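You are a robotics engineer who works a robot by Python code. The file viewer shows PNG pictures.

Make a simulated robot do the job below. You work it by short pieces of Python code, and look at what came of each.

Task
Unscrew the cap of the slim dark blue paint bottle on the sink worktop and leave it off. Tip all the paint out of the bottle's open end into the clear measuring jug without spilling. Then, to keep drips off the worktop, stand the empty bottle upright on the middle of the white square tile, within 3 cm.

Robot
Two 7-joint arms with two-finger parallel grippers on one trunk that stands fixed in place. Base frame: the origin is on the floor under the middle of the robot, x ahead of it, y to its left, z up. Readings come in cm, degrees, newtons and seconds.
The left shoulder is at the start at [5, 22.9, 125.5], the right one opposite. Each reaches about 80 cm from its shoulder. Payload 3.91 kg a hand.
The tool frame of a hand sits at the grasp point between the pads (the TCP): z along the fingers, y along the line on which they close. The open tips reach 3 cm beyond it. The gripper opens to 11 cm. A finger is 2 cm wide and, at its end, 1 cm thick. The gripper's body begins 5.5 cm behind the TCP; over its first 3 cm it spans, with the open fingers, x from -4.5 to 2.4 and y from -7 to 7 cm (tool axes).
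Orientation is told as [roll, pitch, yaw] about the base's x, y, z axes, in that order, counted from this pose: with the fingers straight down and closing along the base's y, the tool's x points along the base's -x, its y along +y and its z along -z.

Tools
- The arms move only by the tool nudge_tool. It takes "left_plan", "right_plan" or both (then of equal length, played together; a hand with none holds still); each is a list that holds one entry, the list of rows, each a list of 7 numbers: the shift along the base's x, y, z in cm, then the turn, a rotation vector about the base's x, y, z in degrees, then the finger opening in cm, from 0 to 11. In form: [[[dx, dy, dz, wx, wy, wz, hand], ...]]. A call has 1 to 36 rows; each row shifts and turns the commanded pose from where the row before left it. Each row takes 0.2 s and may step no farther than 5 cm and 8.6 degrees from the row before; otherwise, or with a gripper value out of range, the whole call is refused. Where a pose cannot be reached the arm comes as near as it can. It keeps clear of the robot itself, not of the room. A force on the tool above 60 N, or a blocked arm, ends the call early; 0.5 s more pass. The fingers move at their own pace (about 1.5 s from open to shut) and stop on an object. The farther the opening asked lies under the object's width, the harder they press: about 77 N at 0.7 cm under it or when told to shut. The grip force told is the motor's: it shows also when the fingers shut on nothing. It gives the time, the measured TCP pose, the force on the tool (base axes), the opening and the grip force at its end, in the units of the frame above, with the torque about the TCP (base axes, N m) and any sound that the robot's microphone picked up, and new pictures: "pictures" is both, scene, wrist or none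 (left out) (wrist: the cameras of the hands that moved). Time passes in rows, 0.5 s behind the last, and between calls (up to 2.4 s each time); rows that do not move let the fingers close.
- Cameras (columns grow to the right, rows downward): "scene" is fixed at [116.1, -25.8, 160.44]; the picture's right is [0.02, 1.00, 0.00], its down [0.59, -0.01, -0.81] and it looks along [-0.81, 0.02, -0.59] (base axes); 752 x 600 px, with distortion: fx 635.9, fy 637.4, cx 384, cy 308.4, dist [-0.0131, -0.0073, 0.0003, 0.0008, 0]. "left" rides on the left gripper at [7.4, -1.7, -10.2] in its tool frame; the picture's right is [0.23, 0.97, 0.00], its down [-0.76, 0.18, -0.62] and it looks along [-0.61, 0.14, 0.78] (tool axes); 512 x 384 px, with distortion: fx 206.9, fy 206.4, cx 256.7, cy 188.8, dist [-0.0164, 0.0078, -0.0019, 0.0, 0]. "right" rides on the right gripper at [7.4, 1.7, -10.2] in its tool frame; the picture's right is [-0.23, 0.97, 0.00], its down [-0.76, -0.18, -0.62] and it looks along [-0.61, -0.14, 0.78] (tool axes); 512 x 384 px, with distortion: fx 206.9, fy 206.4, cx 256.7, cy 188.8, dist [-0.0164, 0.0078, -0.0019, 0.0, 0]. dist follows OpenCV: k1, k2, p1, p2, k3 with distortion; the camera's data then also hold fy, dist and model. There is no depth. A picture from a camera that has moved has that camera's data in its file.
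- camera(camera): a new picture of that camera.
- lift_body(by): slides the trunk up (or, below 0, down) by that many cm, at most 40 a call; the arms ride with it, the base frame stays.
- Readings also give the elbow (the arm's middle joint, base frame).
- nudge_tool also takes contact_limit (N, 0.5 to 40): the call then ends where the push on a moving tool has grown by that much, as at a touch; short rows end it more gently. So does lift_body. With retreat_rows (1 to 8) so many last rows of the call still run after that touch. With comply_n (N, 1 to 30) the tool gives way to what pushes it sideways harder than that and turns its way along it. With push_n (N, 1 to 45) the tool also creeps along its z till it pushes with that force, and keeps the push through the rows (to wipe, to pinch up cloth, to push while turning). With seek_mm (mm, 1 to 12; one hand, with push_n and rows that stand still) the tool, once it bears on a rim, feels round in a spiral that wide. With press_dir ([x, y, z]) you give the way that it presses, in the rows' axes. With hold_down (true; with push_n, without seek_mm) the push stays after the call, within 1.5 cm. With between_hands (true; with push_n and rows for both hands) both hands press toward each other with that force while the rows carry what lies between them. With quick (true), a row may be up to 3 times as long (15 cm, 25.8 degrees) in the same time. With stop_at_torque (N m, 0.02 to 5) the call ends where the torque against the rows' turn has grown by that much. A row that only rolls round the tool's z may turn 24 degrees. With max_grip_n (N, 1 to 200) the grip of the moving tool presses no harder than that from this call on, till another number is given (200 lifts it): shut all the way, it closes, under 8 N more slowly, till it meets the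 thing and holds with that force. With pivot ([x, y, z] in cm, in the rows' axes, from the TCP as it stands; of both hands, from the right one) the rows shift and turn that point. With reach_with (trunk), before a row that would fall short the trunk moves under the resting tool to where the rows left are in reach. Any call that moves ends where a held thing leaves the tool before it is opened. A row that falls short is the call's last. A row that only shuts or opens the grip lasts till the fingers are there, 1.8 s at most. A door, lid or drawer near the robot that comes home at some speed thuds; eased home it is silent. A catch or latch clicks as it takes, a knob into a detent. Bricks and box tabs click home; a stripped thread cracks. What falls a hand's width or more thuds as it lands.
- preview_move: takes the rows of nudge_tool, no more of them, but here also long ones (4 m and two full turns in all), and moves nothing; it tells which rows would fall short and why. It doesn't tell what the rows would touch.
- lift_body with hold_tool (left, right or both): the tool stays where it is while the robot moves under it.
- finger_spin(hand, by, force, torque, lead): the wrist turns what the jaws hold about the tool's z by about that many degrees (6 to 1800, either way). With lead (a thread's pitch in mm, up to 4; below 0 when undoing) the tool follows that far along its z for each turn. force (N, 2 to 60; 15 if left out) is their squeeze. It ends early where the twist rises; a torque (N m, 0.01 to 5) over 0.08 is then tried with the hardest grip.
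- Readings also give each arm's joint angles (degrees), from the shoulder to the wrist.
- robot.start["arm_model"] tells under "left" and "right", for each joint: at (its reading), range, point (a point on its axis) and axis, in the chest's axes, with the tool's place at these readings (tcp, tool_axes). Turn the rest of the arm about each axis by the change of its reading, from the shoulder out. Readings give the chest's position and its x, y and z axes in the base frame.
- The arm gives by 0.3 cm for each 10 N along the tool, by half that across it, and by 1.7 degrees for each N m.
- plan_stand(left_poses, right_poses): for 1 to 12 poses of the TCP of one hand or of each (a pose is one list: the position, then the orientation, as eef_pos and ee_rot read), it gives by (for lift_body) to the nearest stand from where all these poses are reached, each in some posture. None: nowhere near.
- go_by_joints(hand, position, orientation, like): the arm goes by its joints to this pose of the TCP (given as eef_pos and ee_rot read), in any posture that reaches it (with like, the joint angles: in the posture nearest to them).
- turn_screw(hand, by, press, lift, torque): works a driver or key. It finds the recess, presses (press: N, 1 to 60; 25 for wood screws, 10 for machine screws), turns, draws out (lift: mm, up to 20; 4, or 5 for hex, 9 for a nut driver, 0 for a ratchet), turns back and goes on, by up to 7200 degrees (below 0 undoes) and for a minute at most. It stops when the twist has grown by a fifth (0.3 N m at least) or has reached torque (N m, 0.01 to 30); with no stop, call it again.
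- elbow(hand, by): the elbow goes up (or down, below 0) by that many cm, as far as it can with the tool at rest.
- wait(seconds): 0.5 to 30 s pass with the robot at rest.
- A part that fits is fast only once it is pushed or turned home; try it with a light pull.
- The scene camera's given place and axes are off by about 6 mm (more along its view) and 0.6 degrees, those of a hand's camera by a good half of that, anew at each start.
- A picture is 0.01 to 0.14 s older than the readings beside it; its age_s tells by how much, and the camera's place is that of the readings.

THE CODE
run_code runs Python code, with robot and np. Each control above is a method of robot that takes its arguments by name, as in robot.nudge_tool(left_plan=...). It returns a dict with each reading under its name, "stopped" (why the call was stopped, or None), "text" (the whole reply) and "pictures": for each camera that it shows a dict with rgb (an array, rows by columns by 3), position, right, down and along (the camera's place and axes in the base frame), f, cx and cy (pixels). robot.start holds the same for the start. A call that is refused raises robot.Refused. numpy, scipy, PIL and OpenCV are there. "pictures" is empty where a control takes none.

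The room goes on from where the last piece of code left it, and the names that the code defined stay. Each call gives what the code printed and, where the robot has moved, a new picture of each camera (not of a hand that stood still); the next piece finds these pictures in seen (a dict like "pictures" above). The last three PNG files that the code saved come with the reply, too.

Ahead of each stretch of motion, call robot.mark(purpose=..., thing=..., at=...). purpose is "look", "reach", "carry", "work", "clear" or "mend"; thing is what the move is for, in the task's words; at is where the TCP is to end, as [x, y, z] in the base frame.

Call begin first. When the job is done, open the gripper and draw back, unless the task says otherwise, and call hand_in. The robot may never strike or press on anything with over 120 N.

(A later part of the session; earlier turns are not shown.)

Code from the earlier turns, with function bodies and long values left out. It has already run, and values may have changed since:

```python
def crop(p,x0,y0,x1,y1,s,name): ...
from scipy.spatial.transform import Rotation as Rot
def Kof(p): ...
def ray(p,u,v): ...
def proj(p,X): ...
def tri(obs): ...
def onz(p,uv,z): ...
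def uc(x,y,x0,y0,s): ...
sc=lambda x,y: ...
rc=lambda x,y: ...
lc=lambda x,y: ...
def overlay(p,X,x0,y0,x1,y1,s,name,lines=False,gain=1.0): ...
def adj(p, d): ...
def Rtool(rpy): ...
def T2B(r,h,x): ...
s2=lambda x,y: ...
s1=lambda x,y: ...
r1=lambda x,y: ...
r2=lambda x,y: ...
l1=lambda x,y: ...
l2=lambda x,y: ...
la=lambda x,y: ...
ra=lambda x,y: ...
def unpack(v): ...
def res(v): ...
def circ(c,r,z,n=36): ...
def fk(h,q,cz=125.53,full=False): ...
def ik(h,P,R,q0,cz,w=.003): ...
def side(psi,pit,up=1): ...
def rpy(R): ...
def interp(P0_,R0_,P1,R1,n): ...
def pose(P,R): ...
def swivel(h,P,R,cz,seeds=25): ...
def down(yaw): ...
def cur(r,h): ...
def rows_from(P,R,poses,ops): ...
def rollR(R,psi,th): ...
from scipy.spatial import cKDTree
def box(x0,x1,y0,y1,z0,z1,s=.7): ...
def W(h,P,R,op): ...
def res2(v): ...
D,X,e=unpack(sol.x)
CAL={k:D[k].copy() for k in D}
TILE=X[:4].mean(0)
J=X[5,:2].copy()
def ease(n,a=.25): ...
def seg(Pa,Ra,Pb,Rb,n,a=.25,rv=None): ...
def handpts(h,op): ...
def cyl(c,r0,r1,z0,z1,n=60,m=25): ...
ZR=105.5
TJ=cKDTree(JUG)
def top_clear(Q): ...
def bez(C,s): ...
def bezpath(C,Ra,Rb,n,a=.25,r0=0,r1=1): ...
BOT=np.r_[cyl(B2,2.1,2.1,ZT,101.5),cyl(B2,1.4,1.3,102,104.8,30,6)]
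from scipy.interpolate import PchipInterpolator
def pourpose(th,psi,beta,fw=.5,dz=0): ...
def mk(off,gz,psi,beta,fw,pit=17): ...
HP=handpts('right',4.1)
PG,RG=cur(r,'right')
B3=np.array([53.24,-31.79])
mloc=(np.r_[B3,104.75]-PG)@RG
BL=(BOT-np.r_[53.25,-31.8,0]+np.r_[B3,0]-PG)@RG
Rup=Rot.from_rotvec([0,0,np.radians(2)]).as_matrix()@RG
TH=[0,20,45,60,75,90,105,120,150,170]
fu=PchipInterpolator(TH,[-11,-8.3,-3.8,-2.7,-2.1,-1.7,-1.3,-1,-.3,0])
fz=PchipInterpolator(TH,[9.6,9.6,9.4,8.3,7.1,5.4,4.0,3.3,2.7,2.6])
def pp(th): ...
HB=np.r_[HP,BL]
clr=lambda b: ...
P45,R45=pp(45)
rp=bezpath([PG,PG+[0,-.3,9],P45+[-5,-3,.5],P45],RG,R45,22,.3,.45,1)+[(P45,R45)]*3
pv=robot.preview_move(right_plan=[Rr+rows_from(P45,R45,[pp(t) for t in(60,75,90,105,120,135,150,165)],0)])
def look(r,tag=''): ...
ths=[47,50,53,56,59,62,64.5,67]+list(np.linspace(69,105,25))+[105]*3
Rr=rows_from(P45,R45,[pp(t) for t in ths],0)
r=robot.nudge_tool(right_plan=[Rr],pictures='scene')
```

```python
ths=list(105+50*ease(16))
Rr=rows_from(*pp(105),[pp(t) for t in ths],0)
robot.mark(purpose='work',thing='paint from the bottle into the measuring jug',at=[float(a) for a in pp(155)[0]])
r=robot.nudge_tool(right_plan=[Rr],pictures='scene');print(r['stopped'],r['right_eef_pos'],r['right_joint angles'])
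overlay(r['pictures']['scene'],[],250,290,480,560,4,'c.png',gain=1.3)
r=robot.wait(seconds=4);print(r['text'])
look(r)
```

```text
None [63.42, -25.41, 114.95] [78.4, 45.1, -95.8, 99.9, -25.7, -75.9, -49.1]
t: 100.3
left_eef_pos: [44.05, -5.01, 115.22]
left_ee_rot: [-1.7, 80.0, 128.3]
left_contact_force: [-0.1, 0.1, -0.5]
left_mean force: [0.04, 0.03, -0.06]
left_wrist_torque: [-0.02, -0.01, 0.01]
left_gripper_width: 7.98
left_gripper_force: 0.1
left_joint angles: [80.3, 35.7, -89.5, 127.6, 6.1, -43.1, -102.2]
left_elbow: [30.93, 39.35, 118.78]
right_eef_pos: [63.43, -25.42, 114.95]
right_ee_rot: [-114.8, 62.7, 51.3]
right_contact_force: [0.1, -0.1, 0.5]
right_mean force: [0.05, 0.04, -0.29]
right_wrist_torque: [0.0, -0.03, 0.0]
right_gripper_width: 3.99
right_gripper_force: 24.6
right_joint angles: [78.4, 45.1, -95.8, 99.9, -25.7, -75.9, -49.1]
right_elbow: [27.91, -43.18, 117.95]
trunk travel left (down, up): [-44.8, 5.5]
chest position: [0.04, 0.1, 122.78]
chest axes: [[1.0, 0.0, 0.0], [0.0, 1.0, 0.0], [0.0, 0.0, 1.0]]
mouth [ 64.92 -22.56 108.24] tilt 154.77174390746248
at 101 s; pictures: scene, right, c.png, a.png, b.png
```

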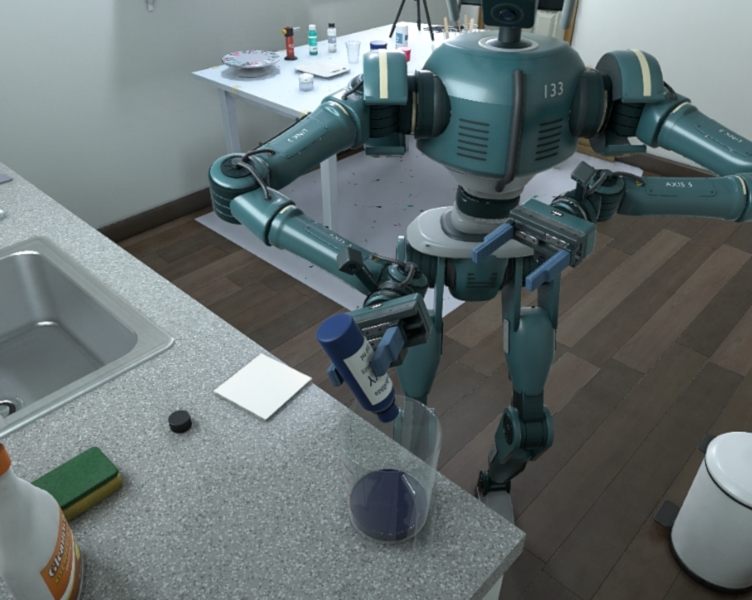

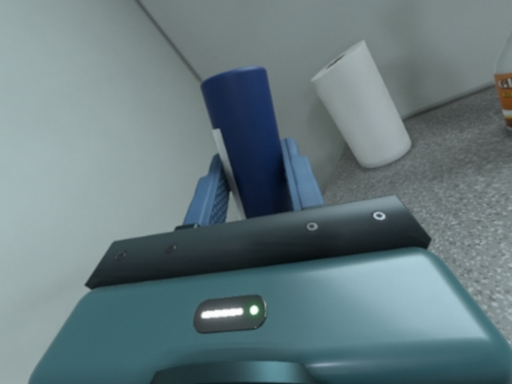

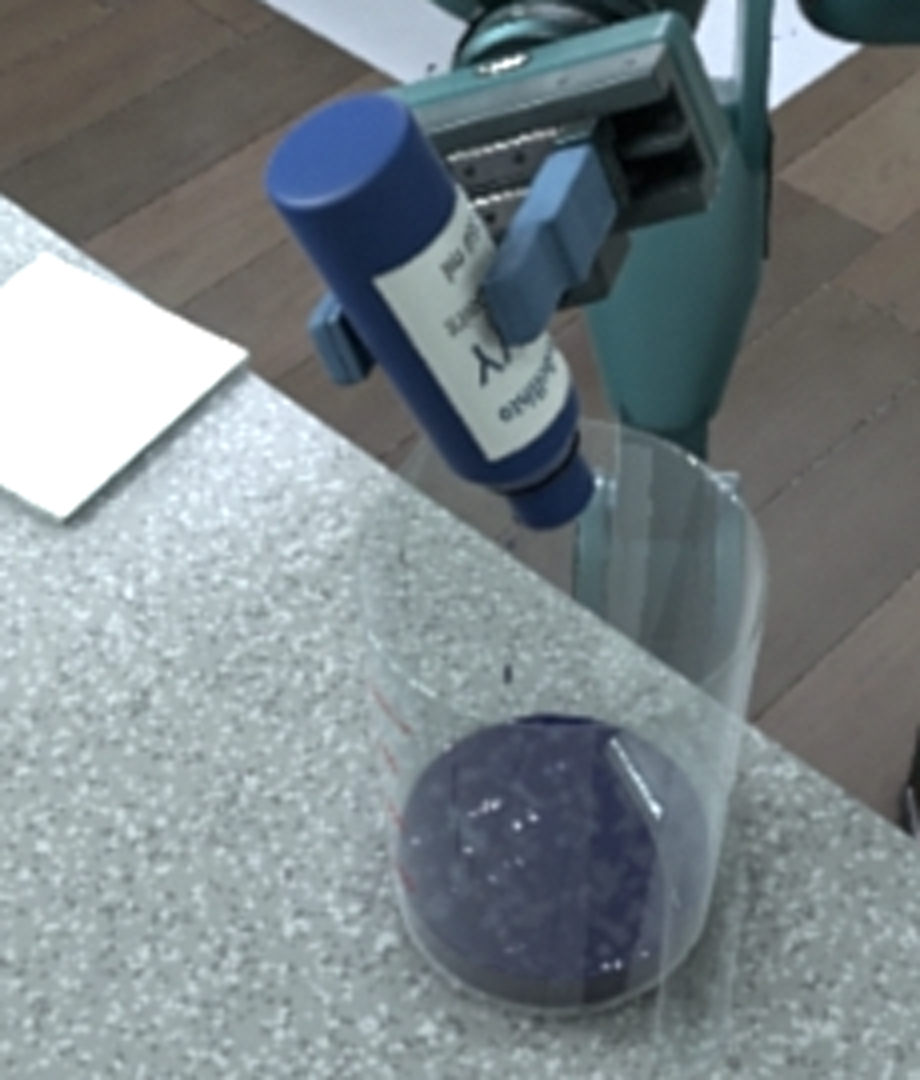

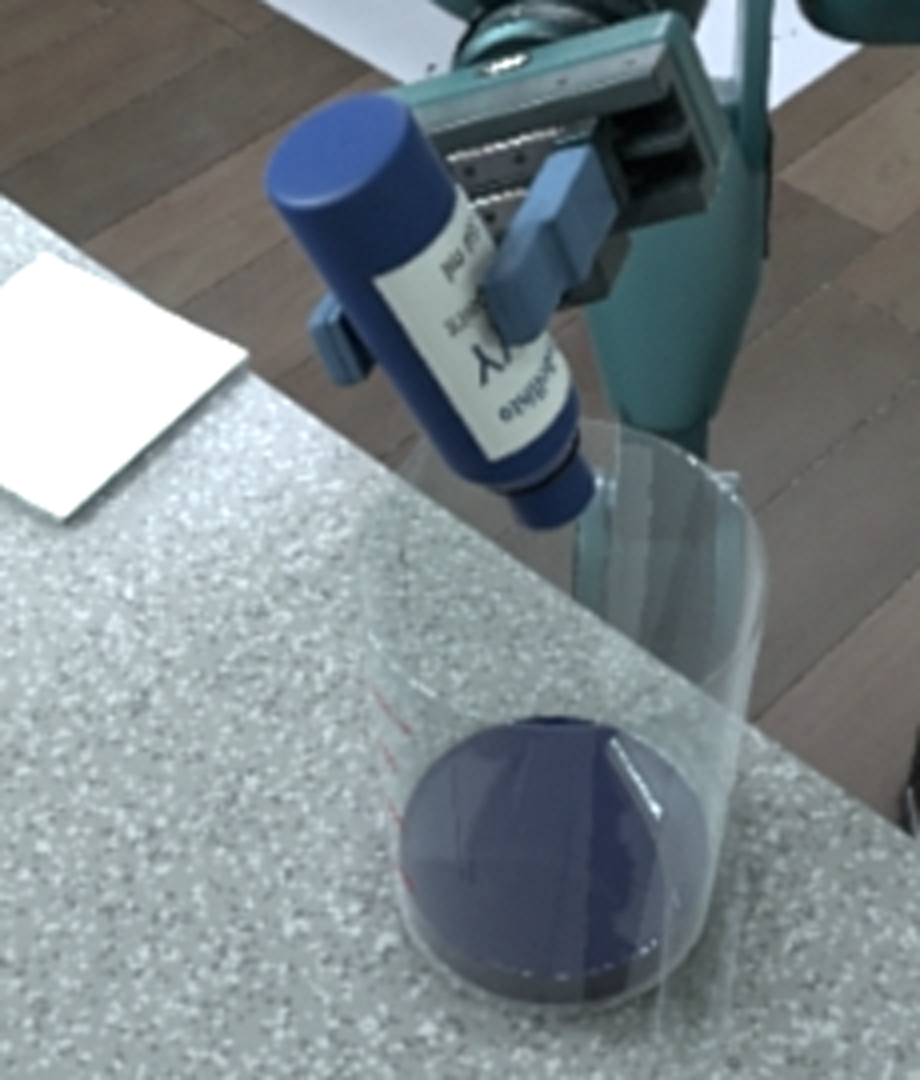

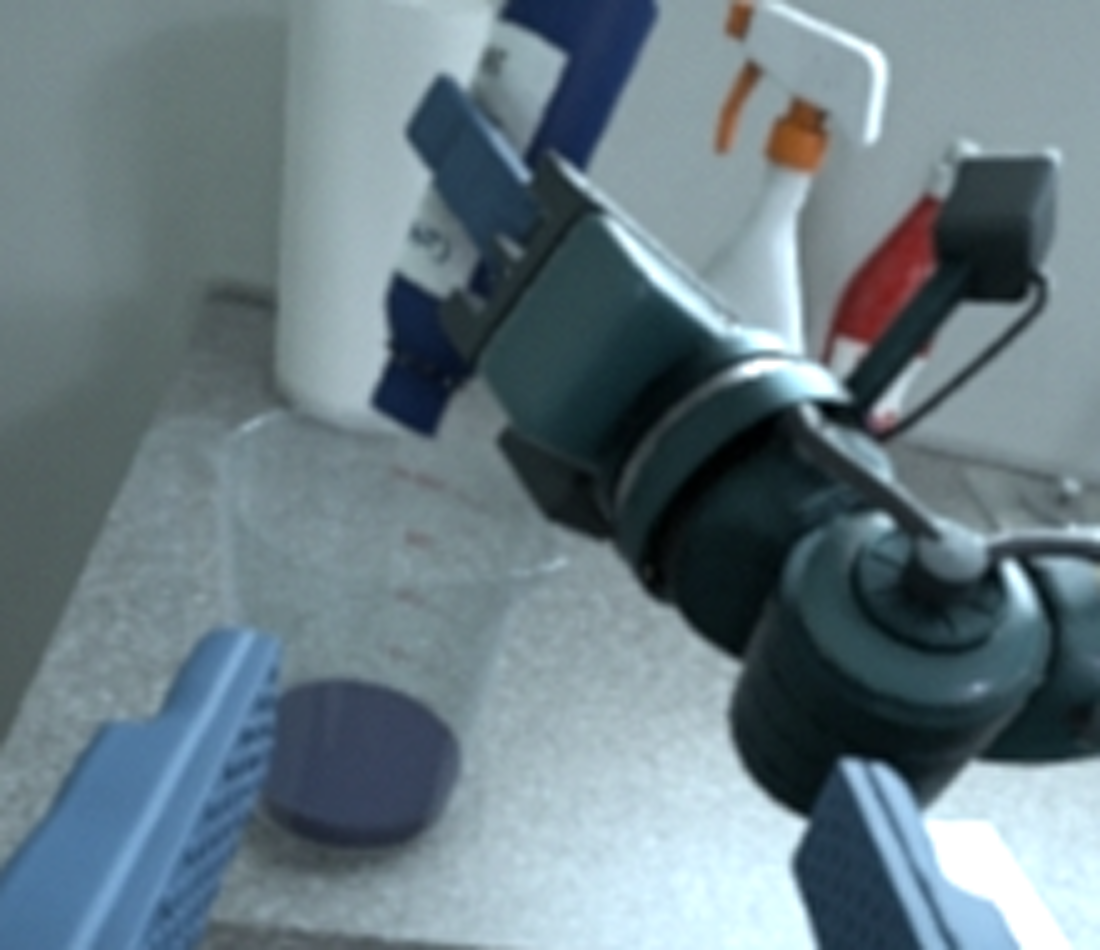

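```python
r=robot.wait(seconds=2);print(r['right_mean force'])
Rt=Rot.from_rotvec([0,0,np.radians(-8)]).as_matrix()@RG
bloc=(np.r_[B3,90.75]-PG)@RG
Pt=np.array([TILE[0],TILE[1],91.35])-Rt@bloc;print(Pt)
steps=[3,5.5,7.5]+[8.2]*11+[3.8]
ths=155-np.cumsum([3,5.5,7]+[7.875]*12)
rp=[pp(t) for t in ths];Pa,Ra=rp[-1];print(ths[-1])
C=[Pa,Pa+[-4,-5,0],Pt+[1,0,11],Pt+[0,0,1.1]]
t=np.linspace(0,1,400);Q=np.array([bez(C,s) for s in t]);L=np.r_[0,np.cumsum(np.linalg.norm(np.diff(Q,axis=0),axis=1))];L/=L[-1]
rv=Rot.from_matrix(Rt@Ra.T).as_rotvec();fr=np.minimum(1,np.cumsum([7.5,7.5,7,6.5,5.5,4.5,3.5,2.5,1.5,1]+[1]*11)/np.degrees(np.linalg.norm(rv)))
for s,u in zip(ease(21,.3),fr): rp.append((bez(C,np.interp(s,L,t)),Rot.from_rotvec(rv*u).as_matrix()@Ra))
Rr=rows_from(*pp(155),rp,0)
print(len(Rr),max(np.linalg.norm(a[3:6]) for a in Rr),fr[-1]);print(np.round([clr(b) for b in rp],1));print(np.round([top_clear(HP@b[1].T+b[0]) for b in rp],1))
pv=robot.preview_move(right_plan=[Rr]);print(pv['text'])
if pv['text'].startswith('every row') and min(clr(b) for b in rp)>1.4 and fr[-1]>.999:
    robot.mark(purpose='carry',thing='empty paint bottle to the white square tile',at=[float(a) for a in Pt])
    r=robot.nudge_tool(right_plan=[Rr]);print(r['text'])
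```

```text
[-0.09, 0.01, -0.33]
[ 40.56 -40.97  98.07]
45.0
36 7.875000000000014 1.0
[ 3.2  3.1  3.1  3.1  3.1  2.9  2.7  2.5  2.2  2.   1.9  2.   2.2  2.2  1.9  2.   2.3  2.8  3.4  4.3  5.4  6.7  7.9  9.2 10.4 11.7 12.8 14.1 15.4
 16.6 17.7 18.6 19.3 19.7 19.9 20.1]
[16.4 16.4 16.3 15.9 15.6 15.3 15.  14.9 15.2 15.4 15.3 15.2 15.  14.3 13.4 12.8 12.4 12.1 12.  11.9 11.8 11.7 11.5 11.2 10.8 10.4  9.8  9.1  8.4
  7.6  6.7  5.8  5.2  4.7  4.4  4.3]
every row is in reach
t: 110.1
left_eef_pos: [44.05, -5.01, 115.22]
left_ee_rot: [-1.7, 80.0, 128.3]
left_contact_force: [-0.5, 0.1, 1.0]
left_wrist_torque: [-0.01, 0.01, 0.01]
left_gripper_width: 7.98
left_gripper_force: 0.1
left_joint angles: [80.6, 35.7, -89.4, 127.7, 6.5, -43.1, -102.3]
left_elbow: [30.93, 39.52, 118.33]
right_eef_pos: [40.71, -40.77, 99.24]
right_ee_rot: [-0.2, -73.1, 0.2]
right_contact_force: [0.0, -0.2, -0.2]
right_wrist_torque: [0.03, 0.02, -0.04]
right_gripper_width: 3.99
right_gripper_force: 24.5
right_joint angles: [22.3, 98.1, -69.8, 127.1, -49.0, -42.6, 133.4]
right_elbow: [4.76, -53.67, 125.33]
right joints allow a turn about the tool's z of: [40.0, -310.0]
trunk travel left (down, up): [-44.8, 5.5]
chest position: [0.06, 0.05, 122.61]
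chest axes: [[1.0, 0.0, -0.0001], [0.0, 1.0, 0.0001], [0.0001, -0.0001, 1.0]]
at 110 s; pictures: scene, right
```

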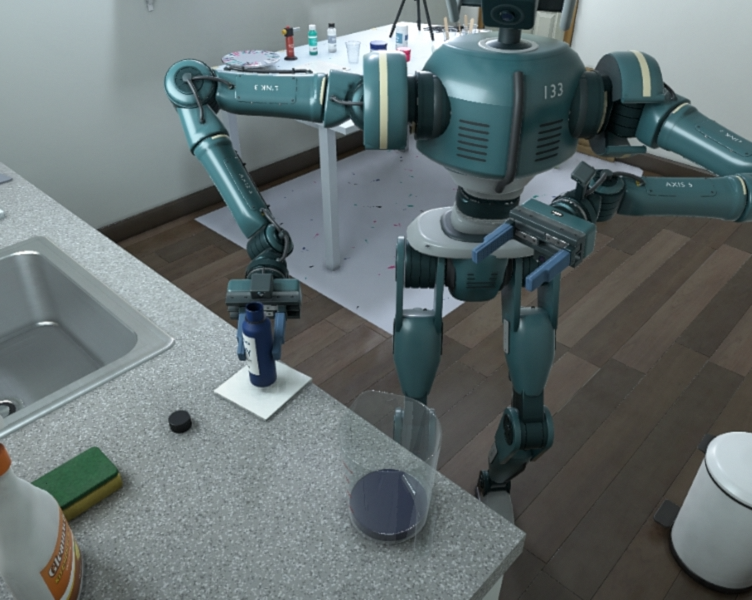

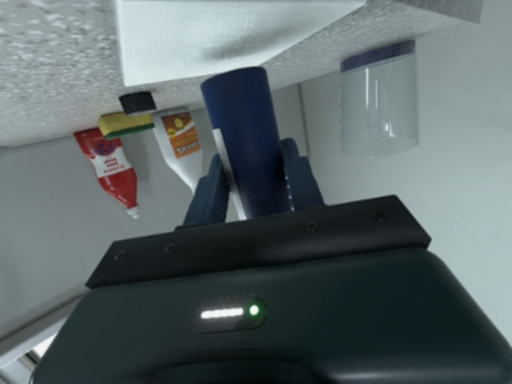

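```python
robot.mark(purpose='carry',thing='empty paint bottle to the white square tile',at=[float(a) for a in Pt])
r=robot.nudge_tool(right_plan=[[[-.08,-.1,-.4,0,0,0,0],[-.03,-.04,-.3,0,0,0,0]]+[[0,0,-.15,0,0,0,0]]*8],contact_limit=3);print(r['text'])
P_,R_=cur(r,'right');print('base',P_+R_@bloc,TILE)
for end in([30,-47,108],[31,-50,108],[32,-48,112]):
    rp=bezpath([P_,P_-9*R_[:,2],end],R_,R_,12)
    print(end,robot.preview_move(right_plan=[rows_from(P_,R_,rp,8)])['text'])
```

```text
t: 112.7
left_eef_pos: [44.04, -5.0, 115.21]
left_ee_rot: [-1.6, 80.0, 128.4]
left_contact_force: [0.3, 0.1, -0.5]
left_wrist_torque: [0.02, -0.02, -0.01]
left_gripper_width: 7.98
left_gripper_force: 0.0
left_joint angles: [80.6, 35.7, -89.4, 127.7, 6.5, -43.1, -102.3]
left_elbow: [30.93, 39.52, 118.33]
right_eef_pos: [40.52, -40.94, 98.18]
right_ee_rot: [-0.5, -73.2, 0.4]
right_contact_force: [0.5, -0.4, -0.2]
right_wrist_torque: [0.0, 0.0, 0.02]
right_gripper_width: 3.99
right_gripper_force: 24.6
right_joint angles: [21.6, 96.7, -70.7, 125.5, -51.2, -43.3, 134.6]
right_elbow: [4.81, -53.83, 124.23]
right joints allow a turn about the tool's z of: [40.0, -310.0]
trunk travel left (down, up): [-44.6, 5.7]
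chest position: [0.05, 0.06, 122.6]
chest axes: [[1.0, 0.0, 0.0001], [0.0, 1.0, 0.0], [-0.0001, 0.0, 1.0]]
stopped in row 8 (right hand): the force on the tool changed by as much as was asked; the commanded pose now lies on the row's line, as far along as the tool got
base [ 42.08 -40.93  91.47] [ 42.08 -40.96  91.38]
[30, -47, 108] every row is in reach
[31, -50, 108] every row is in reach
[32, -48, 112] every row is in reach
at 113 s; pictures: scene, right
```

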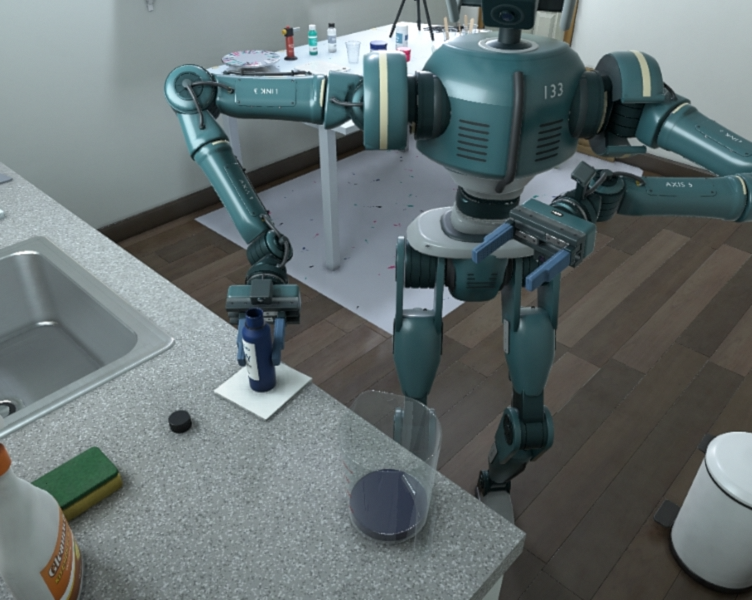

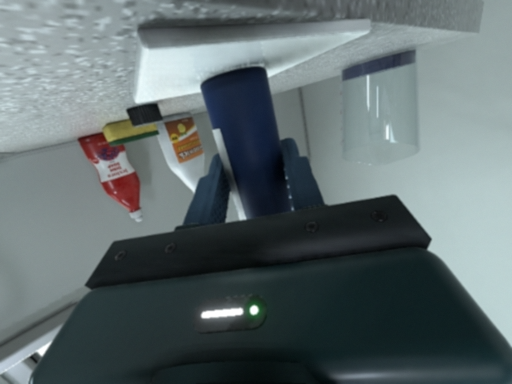

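```python
end=[30,-47,108]
rp=[(P_,R_)]*5+bezpath([P_,P_-11*R_[:,2],end],R_,R_,12)
ops=[4.5,5.2,6.2,7.2,8]+[8.5,9]+[9]*10
T2=cKDTree(BL@R_.T+P_)
c=[T2.query(W('right',*b,8))[0].min() for b in rp];print(np.round(c,1))
Rr=rows_from(P_,R_,rp,ops);pv=robot.preview_move(right_plan=[Rr]);print(pv['text'])
if min(c)>1.2 and pv['text'].startswith('every row'):
    robot.mark(purpose='clear',thing='empty paint bottle on the tile',at=end)
    r=robot.nudge_tool(right_plan=[Rr]);print(r['text'])
ps=robot.camera(camera='scene')['pictures']['scene'];cs=adj(ps,CAL['scene'])
overlay(cs,np.r_[circ(TILE,2.07,91.6),circ(TILE,1.2,105.35,12),X[:4]],200,290,330,430,7,'a.png',gain=1.1)
overlay(cs,np.r_[circ(J,5.9,105.5)],150,340,540,600,3,'b.png',gain=1.2)
```

```text
[1.9 1.9 1.9 1.9 1.9 1.9 1.9 2.  2.6 3.5 4.3 5.2 6.2 7.  7.6 7.9 8. ]
every row is in reach
t: 118.6
left_eef_pos: [44.06, -5.0, 115.22]
left_ee_rot: [-1.7, 80.1, 128.3]
left_contact_force: [0.2, 0.9, 0.5]
left_wrist_torque: [0.0, -0.02, 0.0]
left_gripper_width: 7.98
left_gripper_force: 0.0
left_joint angles: [80.7, 35.7, -89.4, 127.7, 6.5, -43.1, -102.3]
left_elbow: [30.93, 39.52, 118.33]
right_eef_pos: [30.06, -46.92, 107.8]
right_ee_rot: [-0.4, -73.1, 0.5]
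right_contact_force: [-0.1, 0.2, 0.2]
right_wrist_torque: [0.0, 0.03, -0.01]
right_gripper_width: 9.02
right_gripper_force: 0.1
right_joint angles: [24.9, 130.7, -84.6, 135.7, -81.3, -44.6, 172.6]
right_elbow: [-2.59, -47.72, 139.48]
right joints allow a turn about the tool's z of: [0.0, -350.0]
trunk travel left (down, up): [-44.6, 5.7]
chest position: [0.07, 0.06, 122.6]
chest axes: [[1.0, 0.0, -0.0001], [0.0, 1.0, 0.0], [0.0001, 0.0, 1.0]]
at 119 s; pictures: scene, right, a.png, b.png
```

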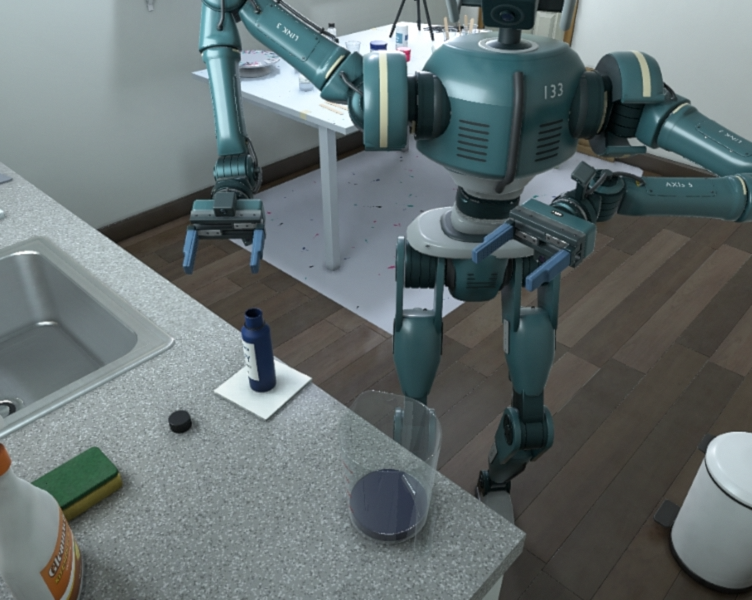

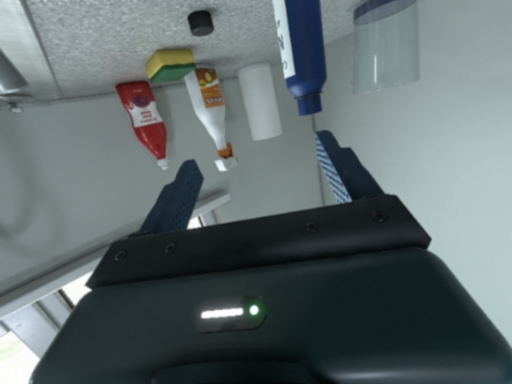

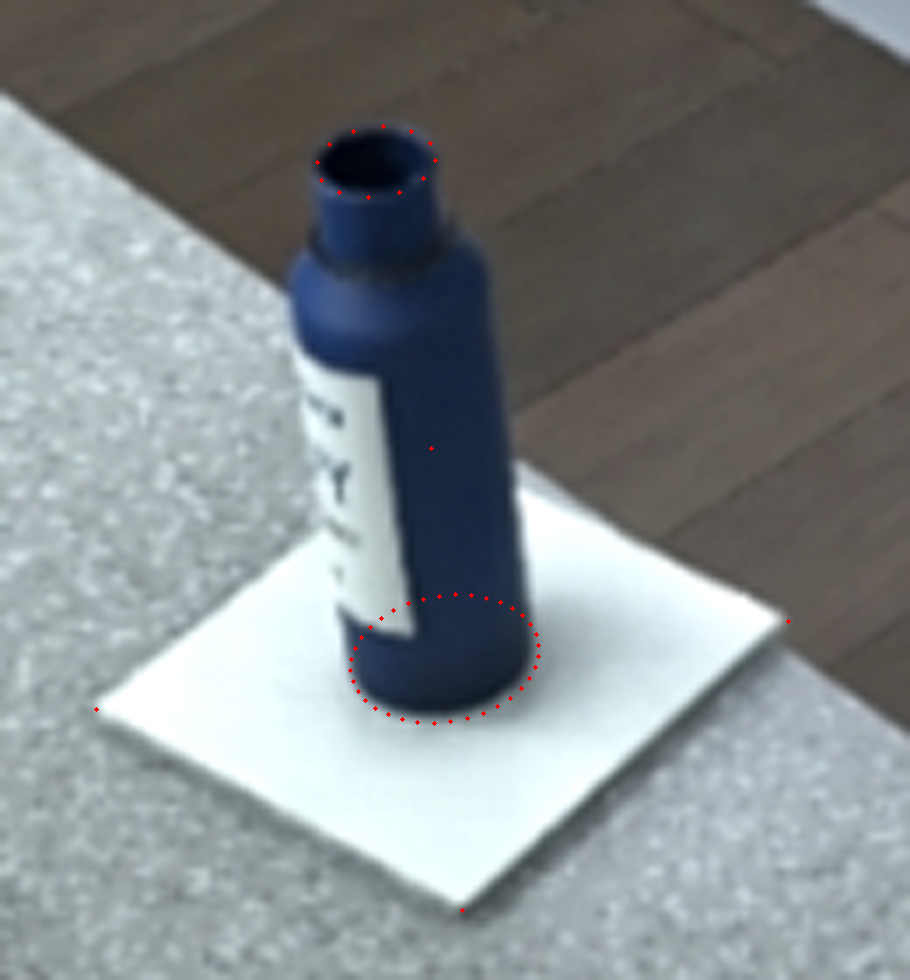

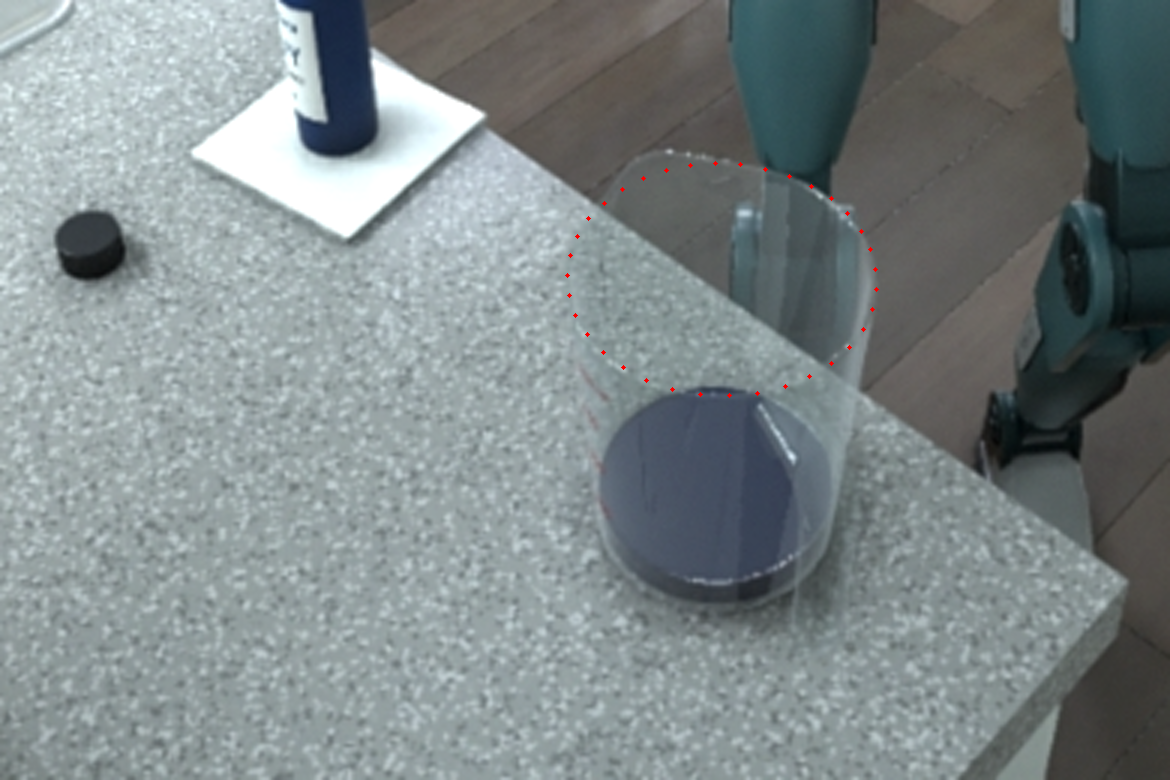

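Request:
hand_in()

```text
Handed in.
```

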